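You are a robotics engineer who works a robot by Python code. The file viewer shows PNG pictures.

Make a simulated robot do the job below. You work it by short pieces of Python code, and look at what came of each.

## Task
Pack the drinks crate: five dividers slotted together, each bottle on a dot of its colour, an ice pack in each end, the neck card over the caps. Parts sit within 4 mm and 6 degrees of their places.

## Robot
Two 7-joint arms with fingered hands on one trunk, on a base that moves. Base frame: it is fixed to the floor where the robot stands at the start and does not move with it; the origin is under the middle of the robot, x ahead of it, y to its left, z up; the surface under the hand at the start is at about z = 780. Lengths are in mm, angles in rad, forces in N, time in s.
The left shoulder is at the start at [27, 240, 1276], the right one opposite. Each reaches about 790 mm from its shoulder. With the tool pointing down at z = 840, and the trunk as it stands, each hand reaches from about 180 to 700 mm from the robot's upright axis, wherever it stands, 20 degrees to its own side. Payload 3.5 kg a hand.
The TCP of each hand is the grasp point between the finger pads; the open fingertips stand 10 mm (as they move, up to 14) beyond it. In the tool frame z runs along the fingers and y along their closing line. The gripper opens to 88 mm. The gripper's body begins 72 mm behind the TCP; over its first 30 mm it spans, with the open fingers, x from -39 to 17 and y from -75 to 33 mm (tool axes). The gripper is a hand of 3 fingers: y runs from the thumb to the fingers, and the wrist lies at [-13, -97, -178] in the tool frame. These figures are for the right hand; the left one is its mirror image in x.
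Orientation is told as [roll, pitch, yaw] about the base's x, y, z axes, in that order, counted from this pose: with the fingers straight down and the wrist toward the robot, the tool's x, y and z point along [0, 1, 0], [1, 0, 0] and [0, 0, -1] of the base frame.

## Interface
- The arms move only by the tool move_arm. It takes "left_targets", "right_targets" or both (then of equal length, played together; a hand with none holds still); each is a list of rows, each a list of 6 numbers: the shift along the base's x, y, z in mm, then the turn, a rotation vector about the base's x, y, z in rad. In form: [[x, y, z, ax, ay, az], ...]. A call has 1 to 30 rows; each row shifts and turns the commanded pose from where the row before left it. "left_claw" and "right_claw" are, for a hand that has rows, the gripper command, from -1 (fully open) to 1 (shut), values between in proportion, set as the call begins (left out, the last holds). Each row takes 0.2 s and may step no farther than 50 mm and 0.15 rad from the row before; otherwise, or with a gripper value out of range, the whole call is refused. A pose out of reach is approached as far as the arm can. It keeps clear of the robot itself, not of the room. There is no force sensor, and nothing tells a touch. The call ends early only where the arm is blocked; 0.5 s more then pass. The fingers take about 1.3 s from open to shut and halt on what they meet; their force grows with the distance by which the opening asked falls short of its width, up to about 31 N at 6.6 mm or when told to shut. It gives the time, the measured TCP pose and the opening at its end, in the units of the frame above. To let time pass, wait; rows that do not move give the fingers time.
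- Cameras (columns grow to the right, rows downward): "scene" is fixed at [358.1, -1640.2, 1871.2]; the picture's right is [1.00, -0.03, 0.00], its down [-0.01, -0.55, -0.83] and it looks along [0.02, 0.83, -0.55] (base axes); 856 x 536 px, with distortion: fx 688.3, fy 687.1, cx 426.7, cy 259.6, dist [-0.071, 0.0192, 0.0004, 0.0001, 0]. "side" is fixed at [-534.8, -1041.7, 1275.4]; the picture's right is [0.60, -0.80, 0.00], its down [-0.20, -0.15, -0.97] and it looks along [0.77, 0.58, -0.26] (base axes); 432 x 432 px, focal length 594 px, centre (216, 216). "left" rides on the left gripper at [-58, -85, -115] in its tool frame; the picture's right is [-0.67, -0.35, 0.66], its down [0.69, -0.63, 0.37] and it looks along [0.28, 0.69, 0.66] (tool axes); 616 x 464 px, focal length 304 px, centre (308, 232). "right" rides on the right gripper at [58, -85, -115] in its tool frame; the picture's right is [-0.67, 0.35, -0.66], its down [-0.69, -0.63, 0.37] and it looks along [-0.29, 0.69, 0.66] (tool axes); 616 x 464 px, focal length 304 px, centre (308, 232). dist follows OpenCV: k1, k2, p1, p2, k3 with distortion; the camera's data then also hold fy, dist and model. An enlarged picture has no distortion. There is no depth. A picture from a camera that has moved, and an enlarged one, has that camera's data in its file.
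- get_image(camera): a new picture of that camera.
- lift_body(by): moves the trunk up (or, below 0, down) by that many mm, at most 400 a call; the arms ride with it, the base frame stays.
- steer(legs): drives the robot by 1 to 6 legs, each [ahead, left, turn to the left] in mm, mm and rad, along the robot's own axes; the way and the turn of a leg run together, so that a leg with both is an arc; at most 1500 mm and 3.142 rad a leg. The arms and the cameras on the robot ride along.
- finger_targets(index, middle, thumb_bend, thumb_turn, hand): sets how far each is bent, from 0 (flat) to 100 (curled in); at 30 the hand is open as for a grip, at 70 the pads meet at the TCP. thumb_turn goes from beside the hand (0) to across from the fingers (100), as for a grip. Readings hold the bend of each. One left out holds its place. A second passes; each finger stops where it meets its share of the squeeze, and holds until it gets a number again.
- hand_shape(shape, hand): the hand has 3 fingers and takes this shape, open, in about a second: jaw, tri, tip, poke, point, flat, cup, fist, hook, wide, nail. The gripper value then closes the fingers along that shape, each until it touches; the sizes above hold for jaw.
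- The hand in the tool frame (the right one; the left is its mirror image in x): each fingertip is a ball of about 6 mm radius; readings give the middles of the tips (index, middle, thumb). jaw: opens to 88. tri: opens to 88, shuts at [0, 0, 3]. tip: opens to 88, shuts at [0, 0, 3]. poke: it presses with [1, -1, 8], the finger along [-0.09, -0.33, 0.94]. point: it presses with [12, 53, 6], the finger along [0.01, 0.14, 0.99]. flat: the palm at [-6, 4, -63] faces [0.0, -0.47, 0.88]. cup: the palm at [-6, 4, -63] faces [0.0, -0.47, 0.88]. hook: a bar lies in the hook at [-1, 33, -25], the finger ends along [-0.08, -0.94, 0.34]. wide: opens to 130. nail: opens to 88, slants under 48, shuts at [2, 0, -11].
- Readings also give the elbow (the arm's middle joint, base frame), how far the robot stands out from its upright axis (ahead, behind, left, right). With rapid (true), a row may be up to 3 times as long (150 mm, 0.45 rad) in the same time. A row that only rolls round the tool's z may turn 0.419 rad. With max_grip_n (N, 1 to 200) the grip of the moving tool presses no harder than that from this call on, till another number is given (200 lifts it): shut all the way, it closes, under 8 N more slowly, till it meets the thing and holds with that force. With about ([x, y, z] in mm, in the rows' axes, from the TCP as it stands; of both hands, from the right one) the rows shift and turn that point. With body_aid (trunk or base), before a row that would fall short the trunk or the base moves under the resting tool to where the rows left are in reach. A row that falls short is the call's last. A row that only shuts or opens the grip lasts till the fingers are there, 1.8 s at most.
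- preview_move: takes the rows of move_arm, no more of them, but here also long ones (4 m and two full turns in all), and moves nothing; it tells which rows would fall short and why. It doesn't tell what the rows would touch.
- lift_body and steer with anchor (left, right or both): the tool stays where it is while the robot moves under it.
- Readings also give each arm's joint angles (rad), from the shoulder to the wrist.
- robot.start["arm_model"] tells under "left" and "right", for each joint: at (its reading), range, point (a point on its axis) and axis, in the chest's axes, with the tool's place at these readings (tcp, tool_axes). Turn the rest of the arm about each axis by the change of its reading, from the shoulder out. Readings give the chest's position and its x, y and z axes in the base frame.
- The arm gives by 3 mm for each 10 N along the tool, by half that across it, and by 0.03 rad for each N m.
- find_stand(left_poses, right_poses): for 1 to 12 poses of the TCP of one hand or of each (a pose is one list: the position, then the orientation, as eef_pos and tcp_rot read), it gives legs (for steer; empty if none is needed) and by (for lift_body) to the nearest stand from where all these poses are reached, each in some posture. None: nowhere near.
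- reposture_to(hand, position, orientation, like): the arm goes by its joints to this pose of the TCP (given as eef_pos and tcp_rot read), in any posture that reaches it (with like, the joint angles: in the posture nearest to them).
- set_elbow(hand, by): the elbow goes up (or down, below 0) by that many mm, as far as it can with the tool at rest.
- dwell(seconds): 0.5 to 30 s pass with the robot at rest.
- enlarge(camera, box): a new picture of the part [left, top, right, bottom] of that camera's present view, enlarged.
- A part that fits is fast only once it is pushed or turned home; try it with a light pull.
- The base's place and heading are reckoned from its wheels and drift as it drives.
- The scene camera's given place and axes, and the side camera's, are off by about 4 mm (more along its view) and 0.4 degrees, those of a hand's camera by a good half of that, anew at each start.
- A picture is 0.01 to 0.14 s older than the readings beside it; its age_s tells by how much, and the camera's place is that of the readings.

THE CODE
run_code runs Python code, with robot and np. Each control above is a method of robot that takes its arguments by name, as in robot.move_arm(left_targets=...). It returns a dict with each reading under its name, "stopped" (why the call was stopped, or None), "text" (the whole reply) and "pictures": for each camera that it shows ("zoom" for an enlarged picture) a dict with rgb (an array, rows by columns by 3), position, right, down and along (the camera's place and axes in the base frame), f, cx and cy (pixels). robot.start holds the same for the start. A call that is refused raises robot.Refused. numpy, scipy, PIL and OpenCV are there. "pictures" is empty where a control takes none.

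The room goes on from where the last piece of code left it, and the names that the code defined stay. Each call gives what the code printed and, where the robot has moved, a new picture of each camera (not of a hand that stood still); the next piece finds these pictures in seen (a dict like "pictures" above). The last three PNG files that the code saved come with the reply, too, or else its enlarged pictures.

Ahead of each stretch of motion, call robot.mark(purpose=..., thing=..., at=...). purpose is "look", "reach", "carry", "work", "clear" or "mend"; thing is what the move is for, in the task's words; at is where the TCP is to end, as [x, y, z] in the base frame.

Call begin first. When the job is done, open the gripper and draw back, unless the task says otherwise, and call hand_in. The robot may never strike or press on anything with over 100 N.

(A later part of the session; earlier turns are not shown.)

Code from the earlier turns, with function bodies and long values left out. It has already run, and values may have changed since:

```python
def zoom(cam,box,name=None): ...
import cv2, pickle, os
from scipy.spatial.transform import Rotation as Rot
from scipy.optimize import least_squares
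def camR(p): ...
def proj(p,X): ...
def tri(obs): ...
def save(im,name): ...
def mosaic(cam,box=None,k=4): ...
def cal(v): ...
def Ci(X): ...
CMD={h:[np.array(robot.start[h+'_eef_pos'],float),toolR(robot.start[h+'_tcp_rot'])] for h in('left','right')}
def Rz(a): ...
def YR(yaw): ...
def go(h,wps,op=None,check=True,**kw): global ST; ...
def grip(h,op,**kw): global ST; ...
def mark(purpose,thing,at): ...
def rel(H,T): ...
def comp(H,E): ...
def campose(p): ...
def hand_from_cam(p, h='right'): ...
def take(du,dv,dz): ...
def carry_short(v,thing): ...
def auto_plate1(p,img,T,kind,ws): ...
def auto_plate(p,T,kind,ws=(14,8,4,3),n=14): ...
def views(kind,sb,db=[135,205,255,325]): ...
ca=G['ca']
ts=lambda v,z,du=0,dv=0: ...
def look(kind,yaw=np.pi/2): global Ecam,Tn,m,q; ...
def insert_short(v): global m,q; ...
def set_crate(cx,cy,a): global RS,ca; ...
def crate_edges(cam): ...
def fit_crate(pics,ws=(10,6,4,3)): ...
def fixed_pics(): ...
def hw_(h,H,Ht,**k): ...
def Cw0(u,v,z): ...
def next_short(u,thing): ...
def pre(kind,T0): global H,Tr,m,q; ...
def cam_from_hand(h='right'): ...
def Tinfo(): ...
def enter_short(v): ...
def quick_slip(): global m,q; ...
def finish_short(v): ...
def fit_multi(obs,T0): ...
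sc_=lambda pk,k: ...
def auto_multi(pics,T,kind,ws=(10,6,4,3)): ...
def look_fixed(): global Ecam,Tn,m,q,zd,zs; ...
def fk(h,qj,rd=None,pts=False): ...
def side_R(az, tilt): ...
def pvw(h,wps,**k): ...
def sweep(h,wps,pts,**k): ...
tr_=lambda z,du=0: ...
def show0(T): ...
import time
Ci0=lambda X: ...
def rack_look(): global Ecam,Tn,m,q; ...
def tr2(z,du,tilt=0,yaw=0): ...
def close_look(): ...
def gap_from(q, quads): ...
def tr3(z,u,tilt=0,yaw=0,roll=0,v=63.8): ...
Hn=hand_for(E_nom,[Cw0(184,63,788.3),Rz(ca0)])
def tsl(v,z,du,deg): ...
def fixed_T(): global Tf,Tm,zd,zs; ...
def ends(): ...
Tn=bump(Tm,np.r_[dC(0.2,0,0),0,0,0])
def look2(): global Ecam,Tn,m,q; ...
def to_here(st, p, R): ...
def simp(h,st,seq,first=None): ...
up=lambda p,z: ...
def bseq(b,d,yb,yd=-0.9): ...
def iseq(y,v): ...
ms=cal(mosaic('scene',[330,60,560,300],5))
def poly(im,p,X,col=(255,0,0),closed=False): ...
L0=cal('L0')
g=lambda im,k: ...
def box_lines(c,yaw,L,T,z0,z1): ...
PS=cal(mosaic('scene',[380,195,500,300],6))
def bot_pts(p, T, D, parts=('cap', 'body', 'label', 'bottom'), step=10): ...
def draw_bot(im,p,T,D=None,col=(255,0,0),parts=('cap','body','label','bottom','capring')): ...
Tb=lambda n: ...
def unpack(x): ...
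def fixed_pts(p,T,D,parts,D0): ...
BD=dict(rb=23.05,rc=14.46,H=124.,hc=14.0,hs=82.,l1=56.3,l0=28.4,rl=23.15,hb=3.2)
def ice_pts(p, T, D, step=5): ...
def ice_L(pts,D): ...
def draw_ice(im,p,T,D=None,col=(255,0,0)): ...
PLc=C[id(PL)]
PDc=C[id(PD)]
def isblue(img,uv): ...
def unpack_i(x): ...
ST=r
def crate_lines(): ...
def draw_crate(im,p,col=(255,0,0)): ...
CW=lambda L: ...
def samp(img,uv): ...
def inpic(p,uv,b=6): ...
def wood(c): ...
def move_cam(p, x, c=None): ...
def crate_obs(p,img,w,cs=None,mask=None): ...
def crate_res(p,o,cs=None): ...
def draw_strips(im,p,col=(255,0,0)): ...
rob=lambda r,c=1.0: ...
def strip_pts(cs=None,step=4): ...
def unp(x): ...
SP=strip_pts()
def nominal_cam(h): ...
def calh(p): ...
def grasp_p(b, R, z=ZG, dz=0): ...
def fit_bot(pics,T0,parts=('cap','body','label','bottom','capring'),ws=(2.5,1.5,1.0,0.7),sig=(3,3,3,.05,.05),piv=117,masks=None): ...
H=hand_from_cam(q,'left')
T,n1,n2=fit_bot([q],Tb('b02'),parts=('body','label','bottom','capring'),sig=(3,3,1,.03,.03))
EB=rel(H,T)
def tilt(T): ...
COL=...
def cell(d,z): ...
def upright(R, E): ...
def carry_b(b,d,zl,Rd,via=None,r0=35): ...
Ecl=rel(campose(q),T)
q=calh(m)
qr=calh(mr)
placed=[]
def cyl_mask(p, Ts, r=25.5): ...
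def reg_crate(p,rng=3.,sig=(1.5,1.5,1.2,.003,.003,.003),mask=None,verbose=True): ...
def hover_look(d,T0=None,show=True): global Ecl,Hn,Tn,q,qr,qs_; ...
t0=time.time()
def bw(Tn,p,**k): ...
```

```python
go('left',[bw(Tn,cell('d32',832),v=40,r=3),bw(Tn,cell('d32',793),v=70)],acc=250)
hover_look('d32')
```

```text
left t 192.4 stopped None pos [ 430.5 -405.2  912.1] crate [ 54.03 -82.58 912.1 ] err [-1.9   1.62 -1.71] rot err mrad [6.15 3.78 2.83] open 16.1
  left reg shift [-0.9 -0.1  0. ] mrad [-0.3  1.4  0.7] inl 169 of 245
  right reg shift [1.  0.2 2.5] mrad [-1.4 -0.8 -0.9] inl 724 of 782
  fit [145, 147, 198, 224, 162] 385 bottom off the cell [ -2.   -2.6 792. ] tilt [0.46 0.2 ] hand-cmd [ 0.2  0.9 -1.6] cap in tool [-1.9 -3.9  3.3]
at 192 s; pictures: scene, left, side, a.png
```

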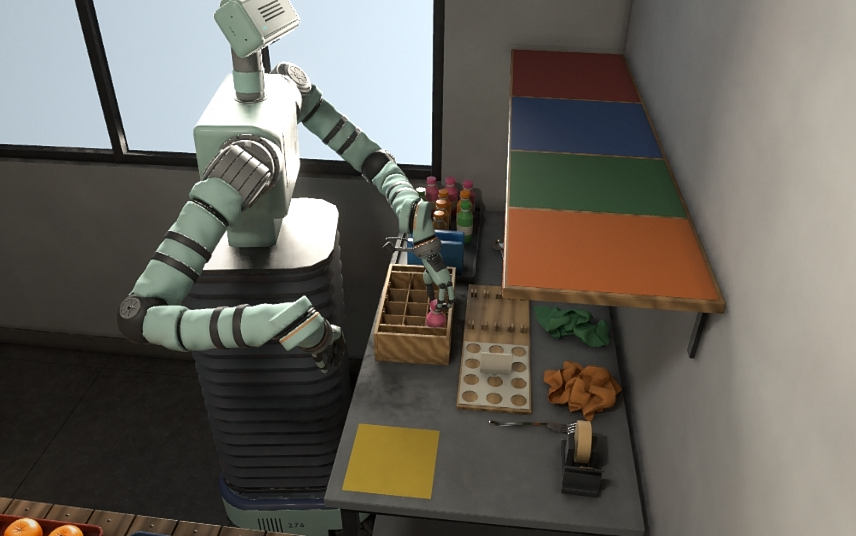

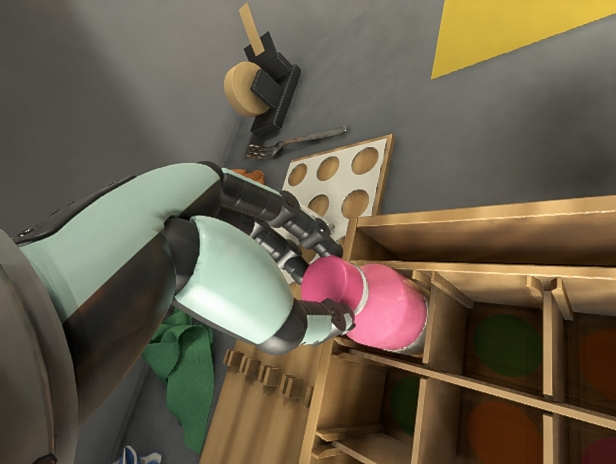

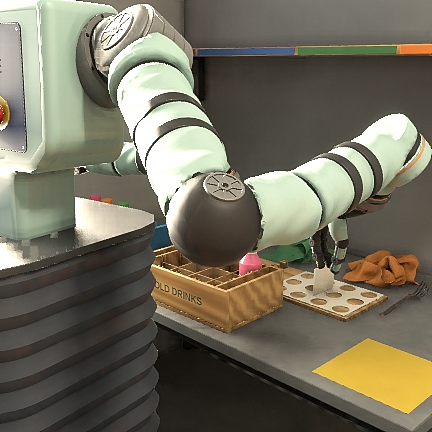

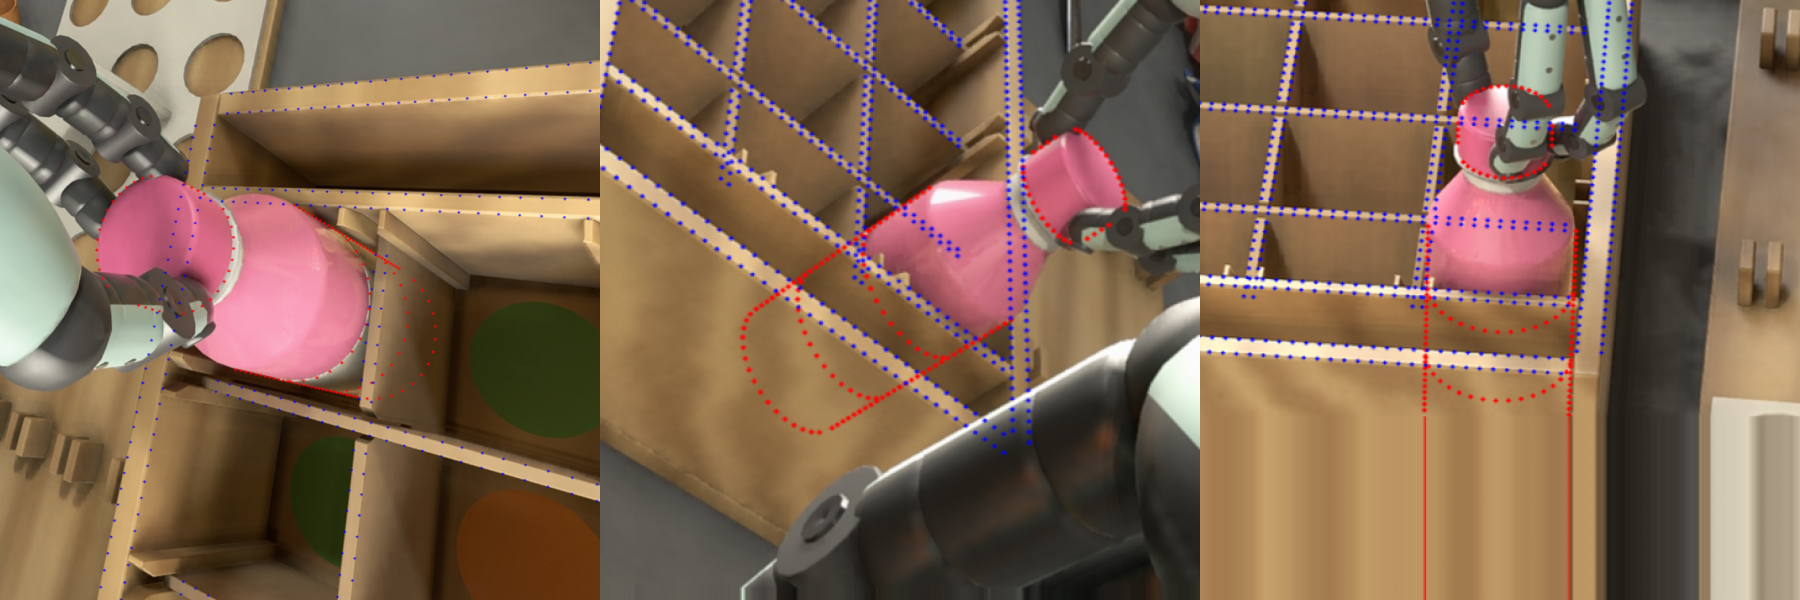

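```python
print(ST['left_fingertips'],ST['left_bend'])
BD.update(hs=83.,hn=103.5,rn=12.4)
_bp0=bot_pts
def bot_pts(p,T,D,parts=('cap','body','label','bottom'),step=10):
    L,Dd,K=_bp0(p,T,D,parts,step)
    if 'cone' in parts:
        c=T[1].T@(p['position']-T[0]); az=np.arctan2(c[1],c[0]); rho=np.hypot(c[0],c[1]); k=(D['rb']-D['rn'])/(D['hn']-D['hs']); rc=D['rb']-k*(c[2]-D['hs']); l=[];d=[]
        if abs(rc)<0.93*rho:
            b=np.arccos(rc/rho)
            for s in(-1,1):
                e=np.array([np.cos(az+s*b),np.sin(az+s*b),0])
                for z in np.arange(D['hs']+3,D['hn']-5,1.2): l.append(e*(D['rb']-k*(z-D['hs']))+[0,0,z]); d.append((np.array([0,0,1])-k*e)/np.hypot(1,k)); 
        else: b=np.pi
        b0=np.arccos(D['rb']/rho)
        for s in(-1,1):
            for a in az+s*np.arange(b0+0.08,min(b-0.08,2.3),np.radians(step)*0.7): l.append([(D['rb']-.1)*np.cos(a),(D['rb']-.1)*np.sin(a),D['hs']]); d.append([-np.sin(a),np.cos(a),0])
        if l: L=np.vstack([L,l]) if len(L) else np.array(l); Dd=np.vstack([Dd,d]) if len(Dd) else np.array(d); K=np.r_[K,['cone']*len(l)]
    return L,Dd,K
ALLP=('cap','body','label','bottom','capring','cone')
o=[]
for p,n,bx in ((PDc,'b00',(230,130,430,330)),(PS,'b02',(420,80,560,220)),(PLc,'b11',(200,990,600,1390)),(PLc,'b12',(110,790,470,1150))):
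    im=draw_bot(cv2.resize(g(p['rgb'],1.3),None,fx=1,fy=1).copy(),p,[Tb(n)[0]+[0,0,0.2],np.eye(3)],parts=('cone',)); o.append(cv2.resize(im[bx[1]:bx[3],bx[0]:bx[2]],(500,500),interpolation=cv2.INTER_CUBIC))
save(np.hstack(o),'a.png'); print(Tb('b00'))
```

```text
[[-8.5, 12.8, 4.1], [9.3, 14.4, 2.8], [1.0, -18.6, 2.8]] [63.0, 62.0, 60.0, 100.0]
[array([386.09,  24.64, 784.75]), array([[1., 0., 0.],
       [0., 1., 0.],
       [0., 0., 1.]])]
at 192 s; pictures: a.png
```

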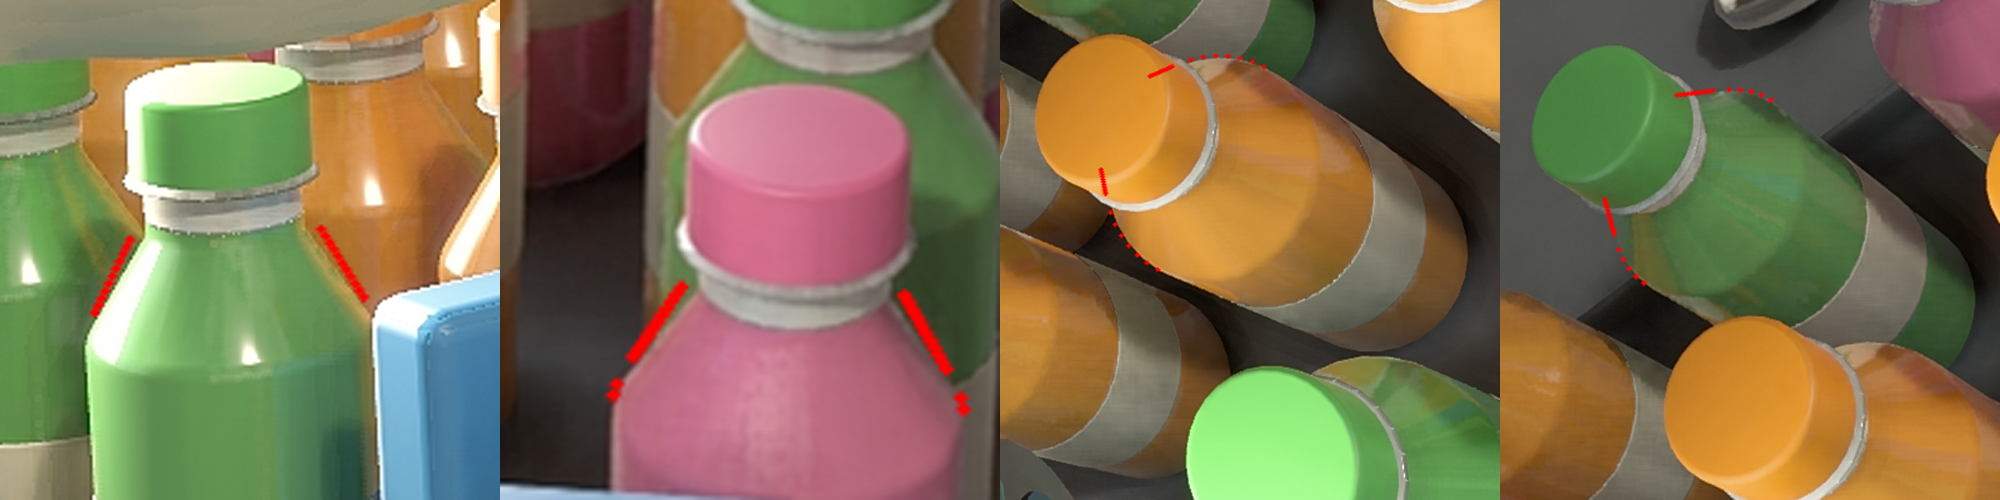

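```python
BD.update(hs=81.,hn=101.4,rn=12.4)
_bp1=bot_pts
def bot_pts(p,T,D,parts=ALLP,step=10):
    L,Dd,K=_bp1(p,T,D,parts,step); c=T[1].T@(p['position']-T[0]); keep=np.ones(len(L),bool)
    if c[2]>130:
        for z in (109,116,124):
            Y=L+(c-L)*((z-L[:,2])/(c[2]-L[:,2]))[:,None]; keep&=~((L[:,2]<105)&(np.hypot(Y[:,0],Y[:,1])<16.3))
    return L[keep],Dd[keep],K[keep]
def crate_mask(p):
    def f(X):
        A=Ci(X); c=Ci(p['position']); out=np.zeros(len(X),bool)
        for ax,vals,zt,lim in ((0,(-26.5,26.5),849.8,105),(1,(-53,0,53),849.8,78),(0,(-78,78),864.3,141),(1,(-104.8,104.8,-133.8,133.8),864.3,86)):
            for w in vals:
                t=(w-A[:,ax])/(c[ax]-A[:,ax]); Y=A+(c-A)*t[:,None]; out|=(t>0)&(t<1)&(Y[:,2]<zt+1.5)&(np.abs(Y[:,1-ax])<lim)
        return out
    return f
def both(*fs): return lambda X:np.any([f(X) for f in fs],0)
def hover_look(d,show=True,starts=((0,0),(.035,0),(-.035,0),(0,.035),(0,-.035)),new=True):
    global q,qr,qs_,Tn,Ecl,Hn
    others=[t for n,t in placed]
    if new:
        q=calh(mosaic('left',[230,150,616,464],3)); T0=comp(campose(q),Ecl)
        q=reg_crate(q,3.5,mask=cyl_mask(q,others+[T0],28))
        qr=move_cam(calh(mosaic('right',[250,0,450,232],4)),np.array([2.,-0.5,1,-.001,-.0008,-.0005])); qr=reg_crate(qr,3,sig=(2,2,1.5,.003,.003,.003),mask=cyl_mask(qr,others+[T0],28))
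        qs_=move_cam(cal(mosaic('scene',[360,235,503,345],6)),np.array([.3,-.15,-.24,0,0,0]))
    T0=comp(campose(q),Ecl); pics=[q,qr,qs_]; mk=[both(cyl_mask(p,others,23.5),crate_mask(p)) for p in pics]; res=[]
    for tx,ty in starts:
        Rr=Rot.from_rotvec([tx,ty,0]).as_matrix(); c=T0[0]+117*T0[1][:,2]
        res.append(fit_bot(pics,[c+Rr@(T0[0]-c),Rr@T0[1]],parts=ALLP,ws=(3,1.8,1.0,0.7),masks=mk))
    Tn,n1,n2=max(res,key=lambda r:r[1]); Ecl=rel(campose(q),Tn); Hn=hand_from_cam(q,'left')
    e=Rz(-ca)@(Tn[0]-cell(d,0)); print('  fit',[r[1] for r in res],n2,'bottom off the cell',e.round(1),'tilt',tilt(Tn).round(2),'hand-cmd',(Hn[0]-CMD['left'][0]).round(1),'cap in tool',rel(Hn,[Tn[0]+117*Tn[1][:,2],np.eye(3)])[0].round(1),'tips',ST['left_fingertips'])
    if show:
        ims=[]
        for p,k in zip(pics,mk):
            im=g(p['rgb'],1.2).copy(); L,_,_=bot_pts(p,Tn,BD,ALLP); X=Tn[0]+L@Tn[1].T
            for u in proj(p,X[~k(X)]): cv2.circle(im,(int(u[0]*16),int(u[1]*16)),16,(255,0,0),-1,cv2.LINE_AA,4)
            c=proj(p,Tn[0]+60*Tn[1][:,2]); s=int(85*p['f']/np.linalg.norm(Tn[0]+60*Tn[1][:,2]-p['position']))
            ims.append(cv2.resize(cv2.getRectSubPix(im,(2*s,2*s),(float(c[0]),float(c[1]))),(520,520),interpolation=cv2.INTER_AREA))
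        save(np.hstack(ims),'a.png')
    return e,n1/n2
hover_look('d32',new=False)
```

```text
fit [234, 233, 235, 235, 236] 340 bottom off the cell [ -2.6  -2.6 792. ] tilt [0.79 0.17] hand-cmd [ 0.2  0.9 -1.6] cap in tool [-1.9 -3.8  3.3] tips [[-8.5, 12.8, 4.1], [9.3, 14.4, 2.8], [1.0, -18.6, 2.8]]
at 192 s; pictures: a.png
```

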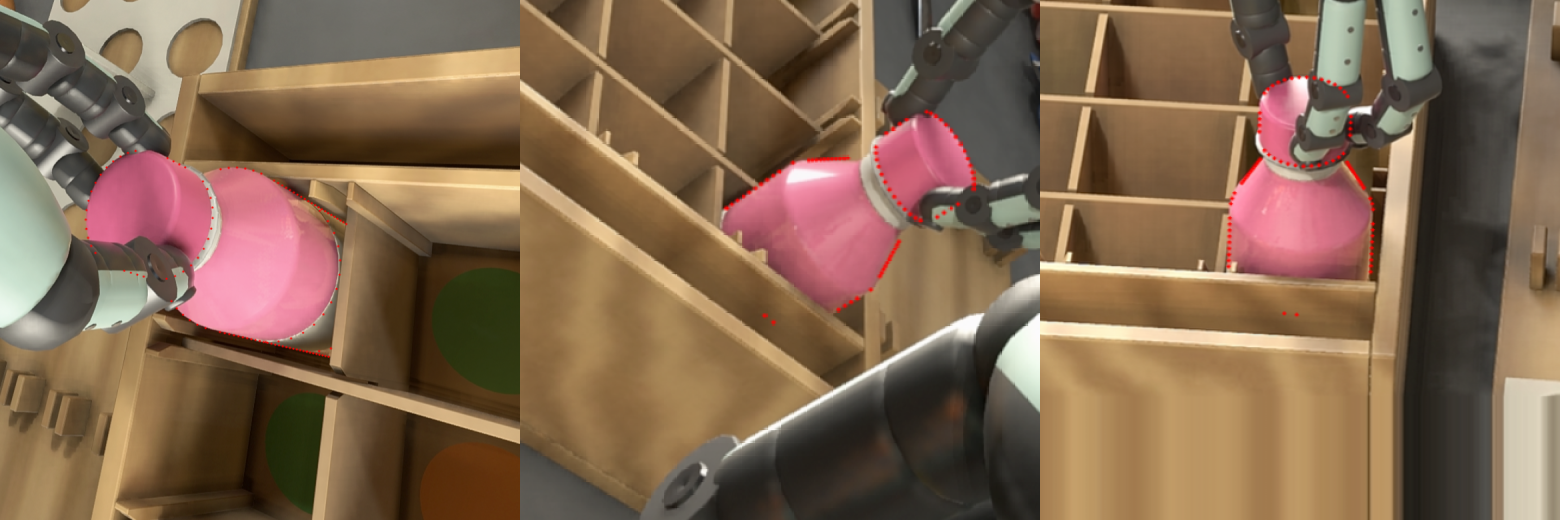

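```python
p0=CMD['left'][0]; d=cell('d32',Tn[0][2])-Tn[0]
go('left',[dict(p=p0+d,v=15,r=0.5),dict(p=p0+d+[0,0,789.0-Tn[0][2]],v=15)],acc=120)
hover_look('d32',starts=((0,0),))
```

```text
left t 193.3 stopped None pos [ 431.8 -402.6  910.4] crate [ 55.03 -79.85 910.4 ] err [-3.49  1.98 -0.41] rot err mrad [ 4.26 -0.28  0.84] open 16.1
  left reg shift [-1.  -0.4 -0.6] mrad [-0.9  1.2 -0. ] inl 174 of 250
  right reg shift [-0.3  0.1 -0.2] mrad [-1.5  0.4 -0. ] inl 729 of 778
  fit [234] 344 bottom off the cell [ -0.3  -2.3 790. ] tilt [0.95 1.32] hand-cmd [ 0.2  1.2 -0.3] cap in tool [-2.  -3.6  3.6] tips [[-9.0, 13.6, 3.0], [9.3, 14.4, 2.8], [-2.2, -19.0, 3.6]]
at 193 s; pictures: scene, left, side, a.png
```

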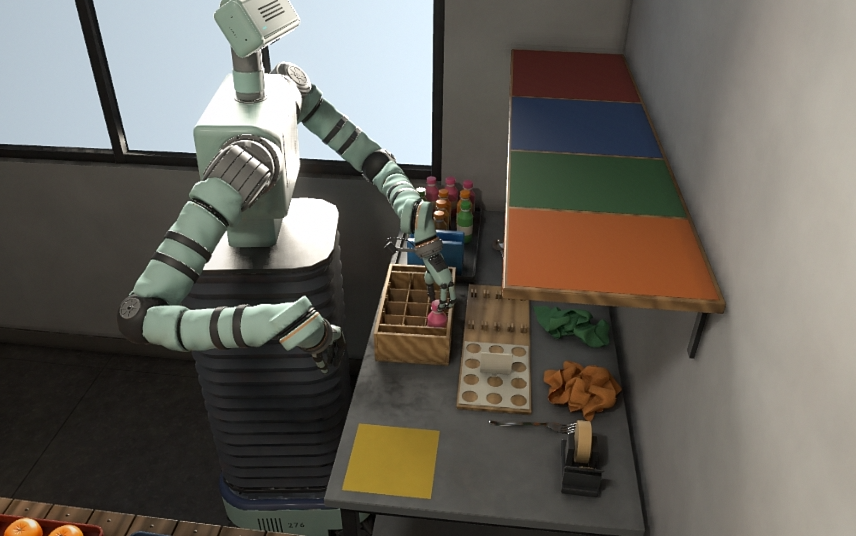

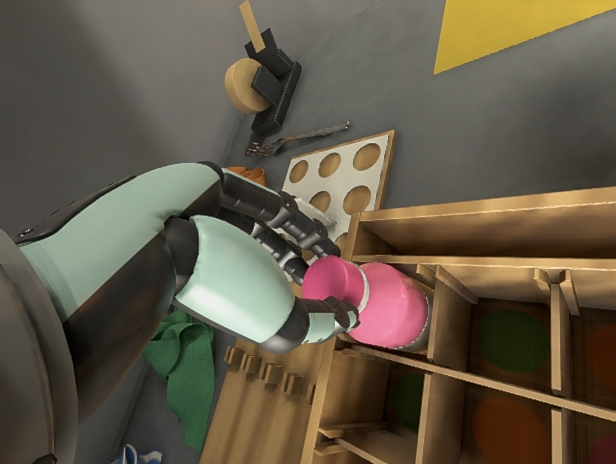

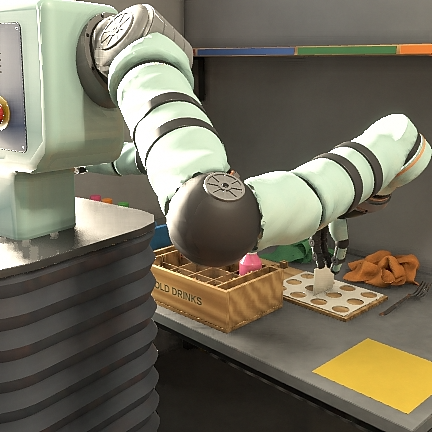

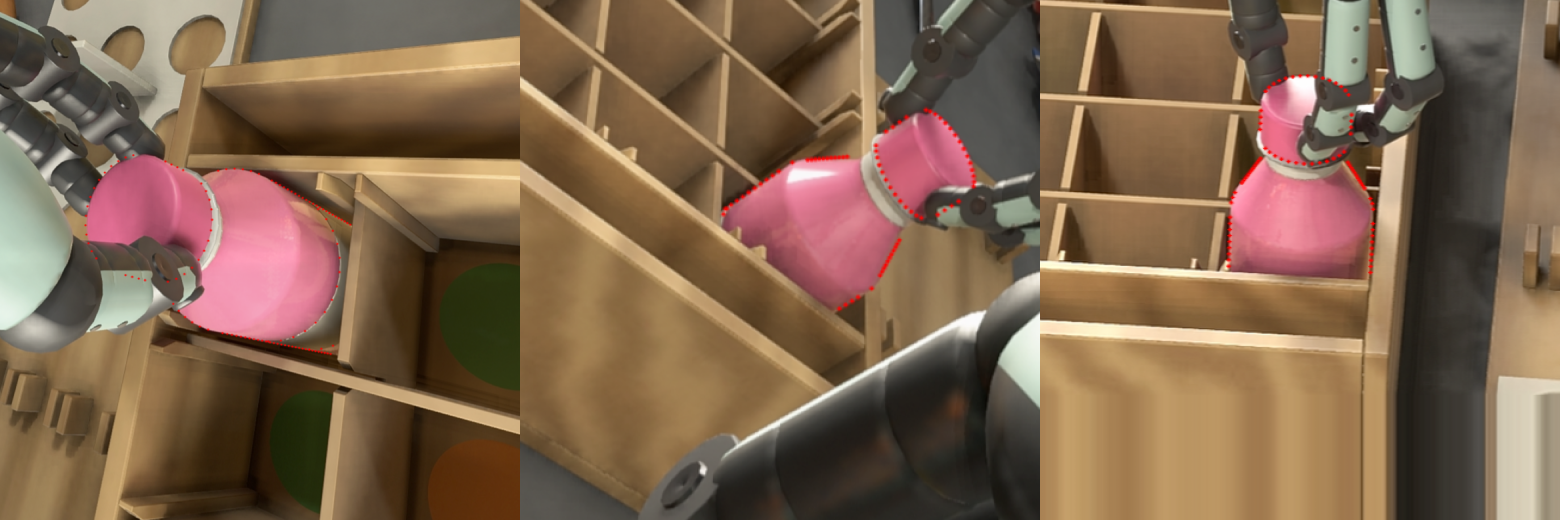

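```python
p0=CMD['left'][0]
go('left',[dict(p=p0+[0,0,2.5],v=15,r=0.5),bw(Tn,cell('d32',792.3),v=20,r=0.5),bw(Tn,cell('d32',789.2),v=15)],acc=120)
hover_look('d32',starts=((0,0),))
```

```text
left t 194.7 stopped None pos [ 430.  -403.1  910.7] crate [ 53.3  -80.55 910.7 ] err [-3.58  1.77  0.64] rot err mrad [ 0.78 -1.72 -0.03] open 16.0
  left reg shift [-1.2  0.3 -0.2] mrad [0.5 0.5 0.5] inl 198 of 252
  right reg shift [-0.3  0.  -0.5] mrad [-1.2  0.4 -0.3] inl 721 of 771
  fit [235] 334 bottom off the cell [ -1.3  -0.9 789.4] tilt [0.11 0.23] hand-cmd [-1.   0.8 -0.1] cap in tool [-1.9 -3.7  3.6] tips [[-8.8, 12.8, 4.7], [8.8, 12.8, 2.7], [-2.2, -19.0, 3.6]]
at 195 s; pictures: scene, side, a.png
```

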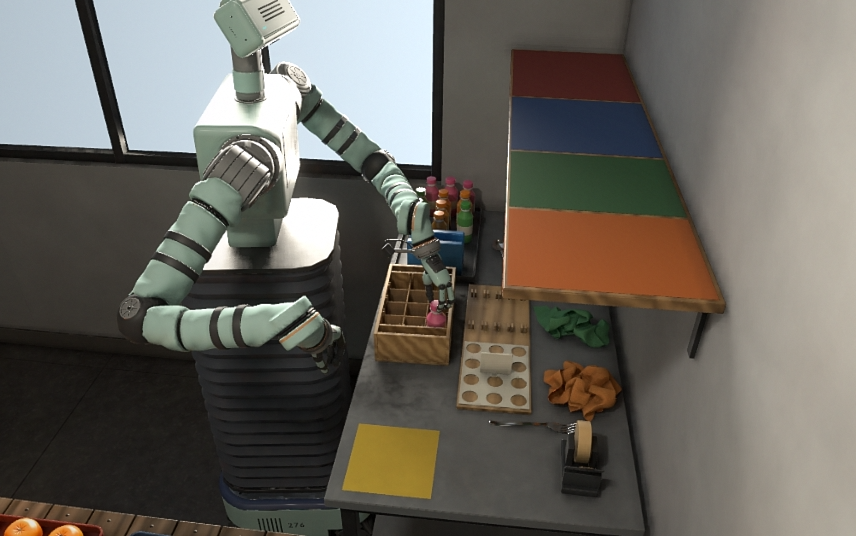

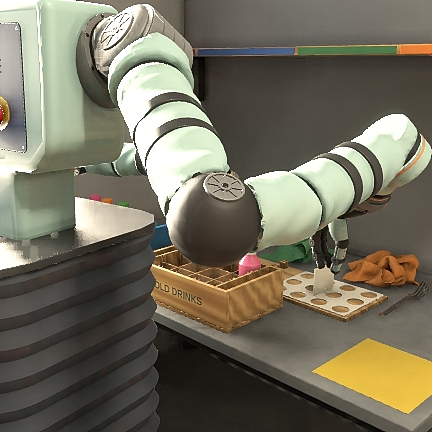

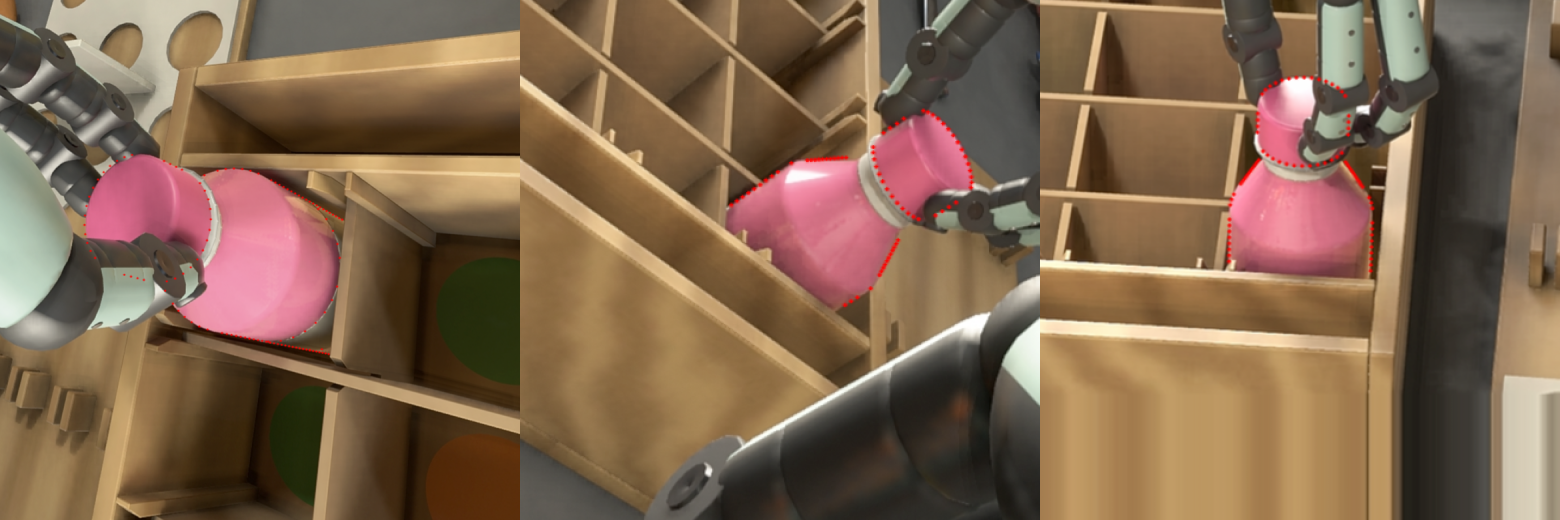

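```python
CAPT=np.array([0.3,-3.4]); BL=np.array([-1,0.3,0.2]); GF=12
def release(d,b):
    mark('clear',COL[b]+' bottle',CMD['left'][0]+[0,0,45]); grip('left',41)
    placed.append((d,[Tn[0]*[1,1,0]+[0,0,789.3],np.eye(3)]))
def next_b(b,R,via=None,zc=957):
    global q,H,T,EB,Ecl
    gp=grasp_p(b,R,z=904.6)-BL; p0=CMD['left'][0]; mark('reach',COL[b]+' bottle',gp)
    go('left',[dict(p=up(p0,zc),v=170,r=28)]+(via or [])+[dict(p=up(gp,zc),R=R,r=28),dict(p=gp,v=110)]); print(ST['left_elbow'],ST['left_joint angles'])
    q=calh(mosaic('left',[230,190,538,464],3)); H=hand_from_cam(q,'left')
    T,n1,n2=fit_bot([q],Tb(b),parts=ALLP,ws=(4,2.5,1.5,1,.7),sig=(3,3,1,.003,.003)); c=rel(H,[T[0]+117*T[1][:,2],np.eye(3)])[0]
    print('  before the grip: cap in tool',c.round(1),n1,n2,'true hand-cmd',(H[0]-CMD['left'][0]-(T[0]-Tb(b)[0])).round(1))
    if n1<0.55*n2 or abs(c[0]-CAPT[0])>3 or abs(c[1]-CAPT[1])>3.5 or abs(c[2]-2.5)>2.6:
        save(draw_bot(g(q['rgb'],1.3).copy(),q,T),'a.png'); raise RuntimeError('off')
def close_b(b):
    global q,H,T,EB,Ecl
    grip('left',0,max_grip_n=GF)
    q=calh(mosaic('left',[230,190,538,464],3)); H=hand_from_cam(q,'left')
    T,n1,n2=fit_bot([q],T,parts=ALLP,sig=(3,3,1,.03,.03)); EB=rel(H,T); Ecl=rel(campose(q),T)
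    print('  gripped: tilt',tilt(T).round(2),n1,n2,'cap in tool',rel(H,[T[0]+117*T[1][:,2],np.eye(3)])[0].round(1))
    save(draw_bot(g(q['rgb'],1.3).copy(),q,T),'b.png')
    if n1<0.5*n2 or np.abs(tilt(T)).max()>4: raise RuntimeError('grip')
release('d32','b02')
next_b('b00',YR(-0.8)); close_b('b00')
```

```text
left t 196.1 stopped None pos [ 431.2 -403.4  909.6] crate [ 54.52 -80.71 909.6 ] err [-2.38  1.47 -0.46] rot err mrad [ 1.56 -1.1  -0.03] open 40.9
  tips [[-5.3, 26.4, 3.1], [8.8, 26.2, 3.1], [-0.3, -28.1, 2.2]]
left t 199.9 stopped None pos [385.5  22.6 904.8] crate [-39.6  337.27 904.8 ] err [-3.75  0.9   0.4 ] rot err mrad [ 4.22 -1.47  1.  ] open 40.7
[119.4, 272.9, 1188.7] [0.267, 1.3, -0.768, 2.079, 1.246, -0.712, 0.18]
  before the grip: cap in tool [ 1.6 -1.6  3. ] 156 192 true hand-cmd [-3.4  0.3  0.3]
left t 201.4 stopped None pos [385.6  22.6 904.7] crate [-39.5  337.28 904.7 ] err [-3.65  0.9   0.3 ] rot err mrad [ 4.22 -1.47  1.  ] open 21.1
  tips [[-5.4, 16.1, 3.5], [8.9, 16.5, 3.7], [-0.7, -17.7, 3.3]]
  gripped: tilt [ 0.13 -0.18] 163 198 cap in tool [ 1.7 -1.5  2.5]
at 201 s; pictures: scene, left, side, b.png
```

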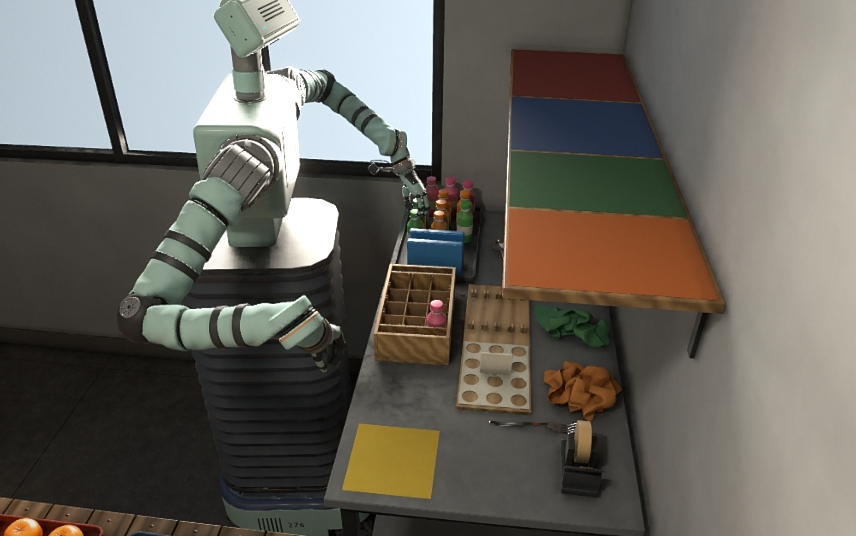

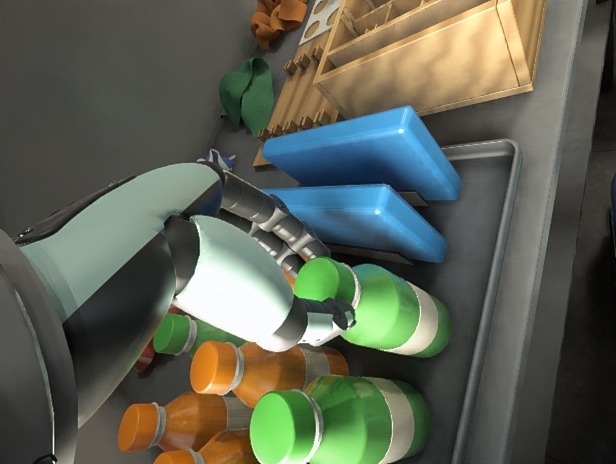

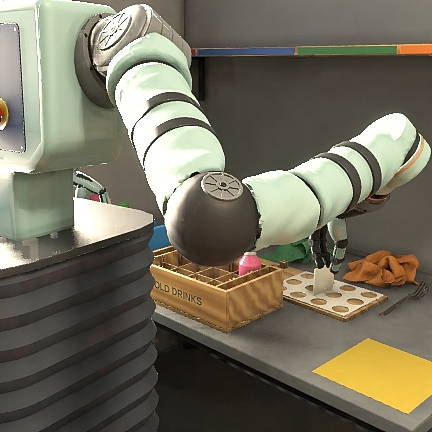

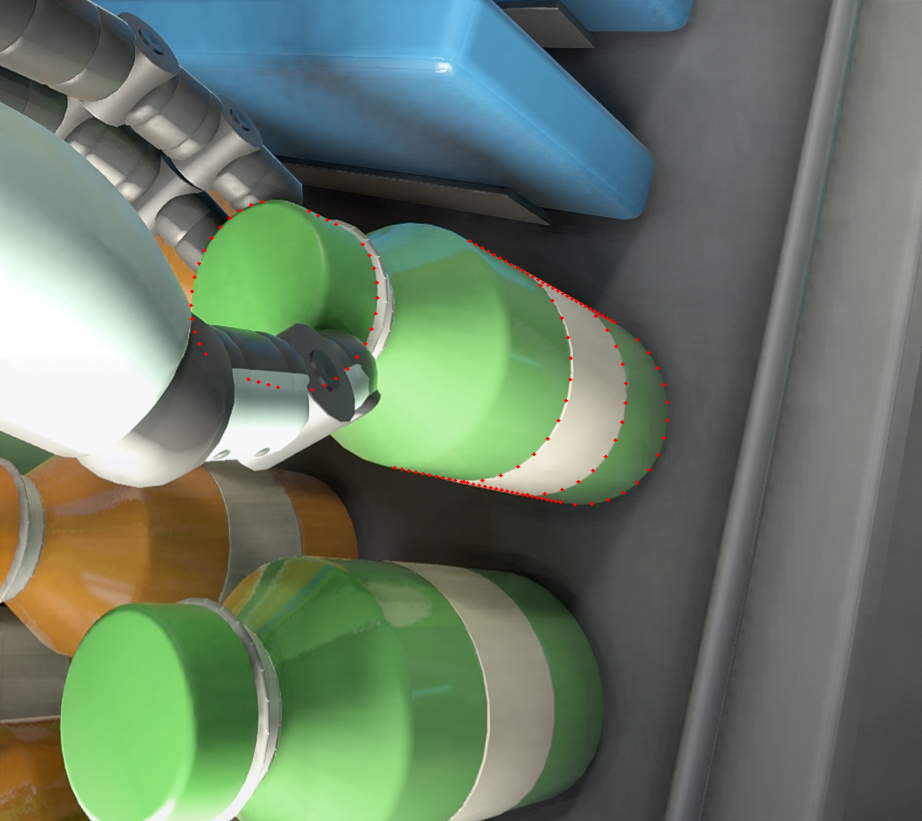

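```python
k=1824/1500
for nm,a,b in (('wall corner',(556,626),(358,1272)),('frame corner',(556,606),(311,1300)),('glass corner',(508,528),(180,1443)),('frame inner',(507,552),(245,1408))):
    X,e=tri([(ms,a),(L0,(b[0]*k,b[1]*k))]); print(nm,X,Ci0(X),np.round(e,1))
r=robot.preview_move(left_targets=[[0,0,40,0,0,0]]); print(r.keys(), r['text'])
print(ST['stands out'],Ci0(ST['left_elbow']))
z=cal(zoom('scene',[260,40,460,220])|{'cam':'scene'}); save(cv2.resize(z['rgb'],None,fx=1.6,fy=1.6,interpolation=cv2.INTER_CUBIC),'a.png')
```

```text
wall corner [473.48 291.74 850.52] [  2.06 616.5  850.52] [0.5 0.5]
frame corner [475.19 315.92 853.06] [  0.46 640.7  853.06] [0.4 0.4]
glass corner [445.46 356.18 889.66] [-34.5  676.52 889.66] [1. 1.]
frame inner [442.78 324.79 886.6 ] [-32.86 645.06 886.6 ] [0.7 0.7]
dict_keys(['stopped', 'text', 'every row is in reach', 'left fingertips at the last pose, as now bent (base frame)', 'pictures']) every row is in reach
left fingertips at the last pose, as now bent (base frame): [[394.0, 8.0, 942.0], [405.0, 17.0, 941.0], [374.0, 36.0, 942.0]]
[399.0, 241.0, 592.0, 586.0] [-345.9   551.51 1184.7 ]
at 201 s; pictures: scene, side, a.png
```

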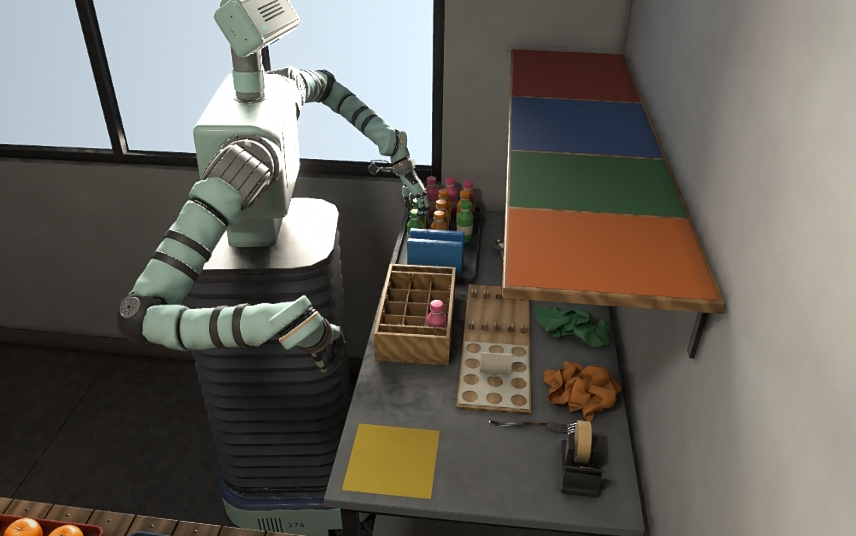

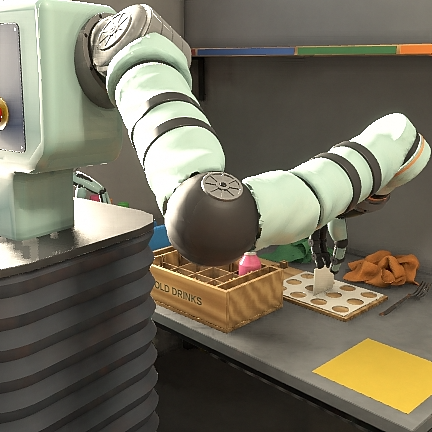

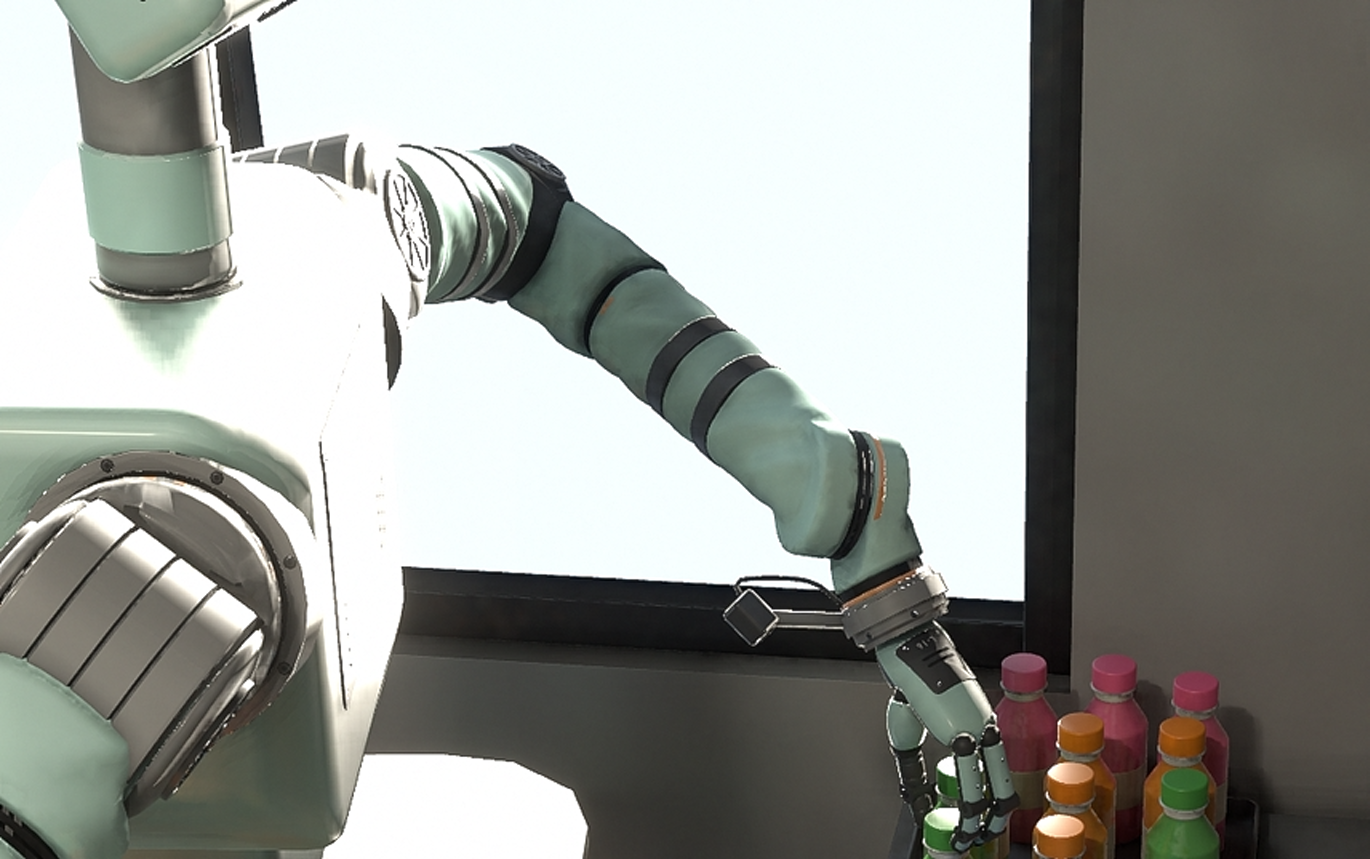

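```python
BLC=np.array([-0.4,0.6,-0.3])
def carry_b(b,d,zl,Rd,via=None,r0=35):
    R1=upright(Rd,EB); hov=cell(d,870.5)-R1@EB[0]-BLC; p0=CMD['left'][0]
    wps=[dict(p=p0+[0,0,12],v=80,r=4),dict(p=up(p0,zl),r=r0)]+(via or [])+[dict(p=hov+[0,0,36],R=R1,r=18),dict(p=hov,v=80)]
    mark('carry',COL[b]+' bottle',cell(d,789.3)-R1@EB[0])
    go('left',wps); print(ST['left_elbow'],ST['left_joint angles'])
carry_b('b00','d31',1027,YR(-0.9))
e,fr=hover_look('d31')
```

```text
left t 205.6 stopped None pos [ 374.1 -398.4  991.8] crate [ -2.77 -82.27 991.8 ] err [-3.32  0.45  1.51] rot err mrad [ 1.5  -3.37  1.01] open 19.3
[327.3, -29.0, 1127.3] [1.044, 0.176, -1.189, 1.806, 1.033, -1.573, 1.25]
  left reg shift [-0.8 -0.6 -0.6] mrad [-0.1 -0.2  0.3] inl 256 of 347
  right reg shift [-1.2  1.5 -0.9] mrad [ 0.4  1.3 -0.9] inl 559 of 577
  fit [454, 453, 446, 445, 458] 640 bottom off the cell [  0.9   0.4 872.3] tilt [-1.05 -0.3 ] hand-cmd [-1.3 -0.4  1.1] cap in tool [ 2.  -2.4  2.1] tips [[-5.4, 16.1, 3.5], [9.1, 16.0, 2.8], [-0.7, -17.7, 3.3]]
at 206 s; pictures: scene, left, side, a.png
```

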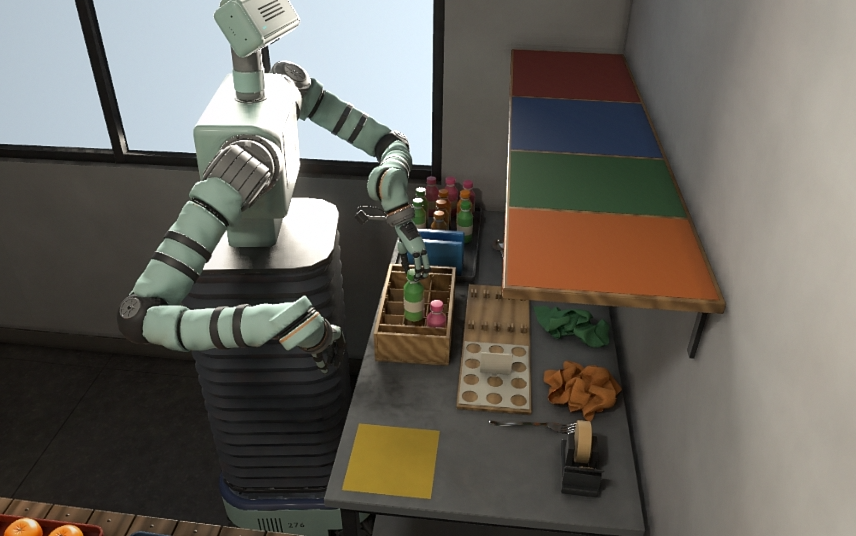

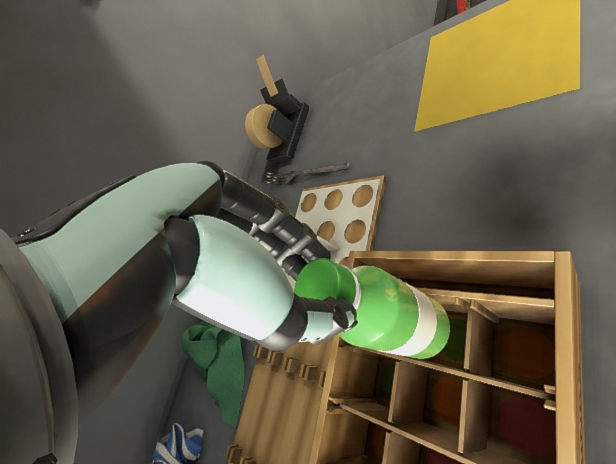

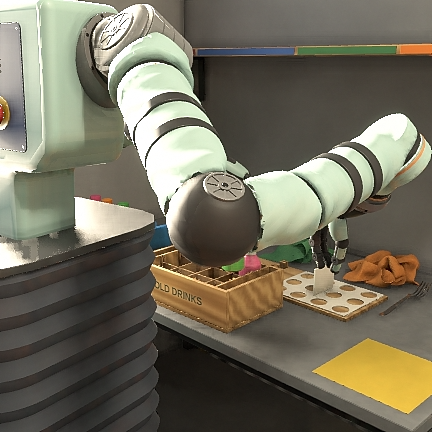

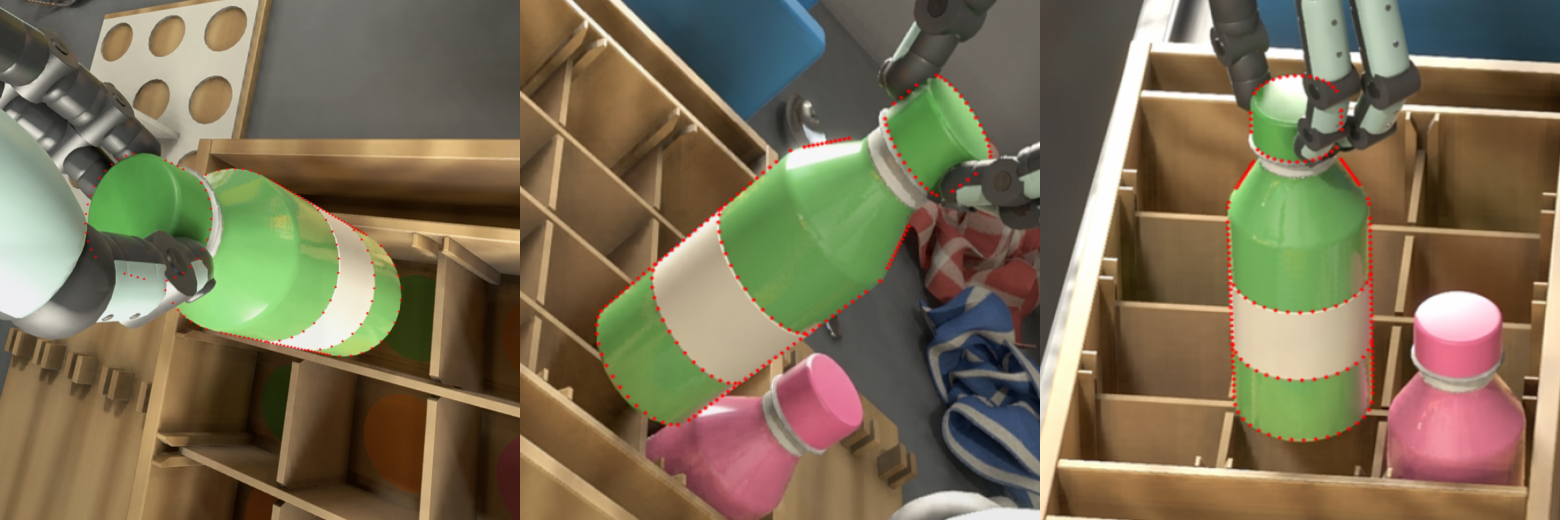

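```python
def enter_b(d):
    dr=0.5*(BLD-(Hn[0]-CMD['left'][0])); dr[2]=0
    go('left',[bw(Tn,cell(d,Tn[0][2]-5)-dr,v=35,r=2),bw(Tn,cell(d,852)-dr,v=55,r=2),bw(Tn,cell(d,838)-dr,v=40)],acc=250)
    e,fr=hover_look(d,starts=((0,0),(.02,0),(0,.02)))
    if e[2]>841.5 or np.abs(e[:2]).max()>3.2 or fr<0.45 or np.abs(tilt(Tn)).max()>3: raise RuntimeError('entry')
def floor_b(d):
    go('left',[bw(Tn,cell(d,828),v=60,r=4),bw(Tn,cell(d,797),v=90,r=1),bw(Tn,cell(d,789.3),v=30)],acc=300)
    e,fr=hover_look(d,starts=((0,0),(.02,0),(0,.02))); return e
BLD=np.array([-0.4,1.0,-0.4])
enter_b('d31'); e=floor_b('d31')
```

```text
left t 207.0 stopped None pos [ 375.3 -398.5  955.7] crate [ -1.57 -82.24 955.7 ] err [-2.93  0.92 -0.3 ] rot err mrad [ 5.68 -5.87  0.99] open 19.2
  left reg shift [-0.3 -0.7 -0.9] mrad [ 0.1 -0.   0.1] inl 237 of 334
  right reg shift [-1.2  1.5 -0.9] mrad [ 0.3  1.3 -0.8] inl 552 of 575
  fit [443, 444, 445] 573 bottom off the cell [  0.8   2.  835.1] tilt [ 0.31 -0.38] hand-cmd [ 0.2  1.4 -1.7] cap in tool [ 2.3 -2.1  2.2] tips [[-5.4, 16.1, 3.5], [8.7, 17.2, 2.7], [0.8, -18.4, 2.9]]
left t 208.3 stopped None pos [ 373.2 -398.   910.6] crate [ -3.71 -81.98 910.6 ] err [-3.41  2.48  0.4 ] rot err mrad [4.6  1.15 1.05] open 19.3
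  left reg shift [ 0.1 -0.3 -0.3] mrad [ 0.3  0.5 -0.6] inl 225 of 319
  right reg shift [-1.1  1.5 -0.9] mrad [ 0.4  1.4 -0.7] inl 572 of 607
  fit [238, 241, 238] 340 bottom off the cell [ -2.2  -0.3 791. ] tilt [0.72 0.5 ] hand-cmd [-0.3  2.1  0.3] cap in tool [ 2.3 -2.2  2.5] tips [[-5.4, 16.1, 3.5], [8.7, 17.2, 2.7], [0.8, -18.4, 2.9]]
at 208 s; pictures: scene, left, side, a.png
```

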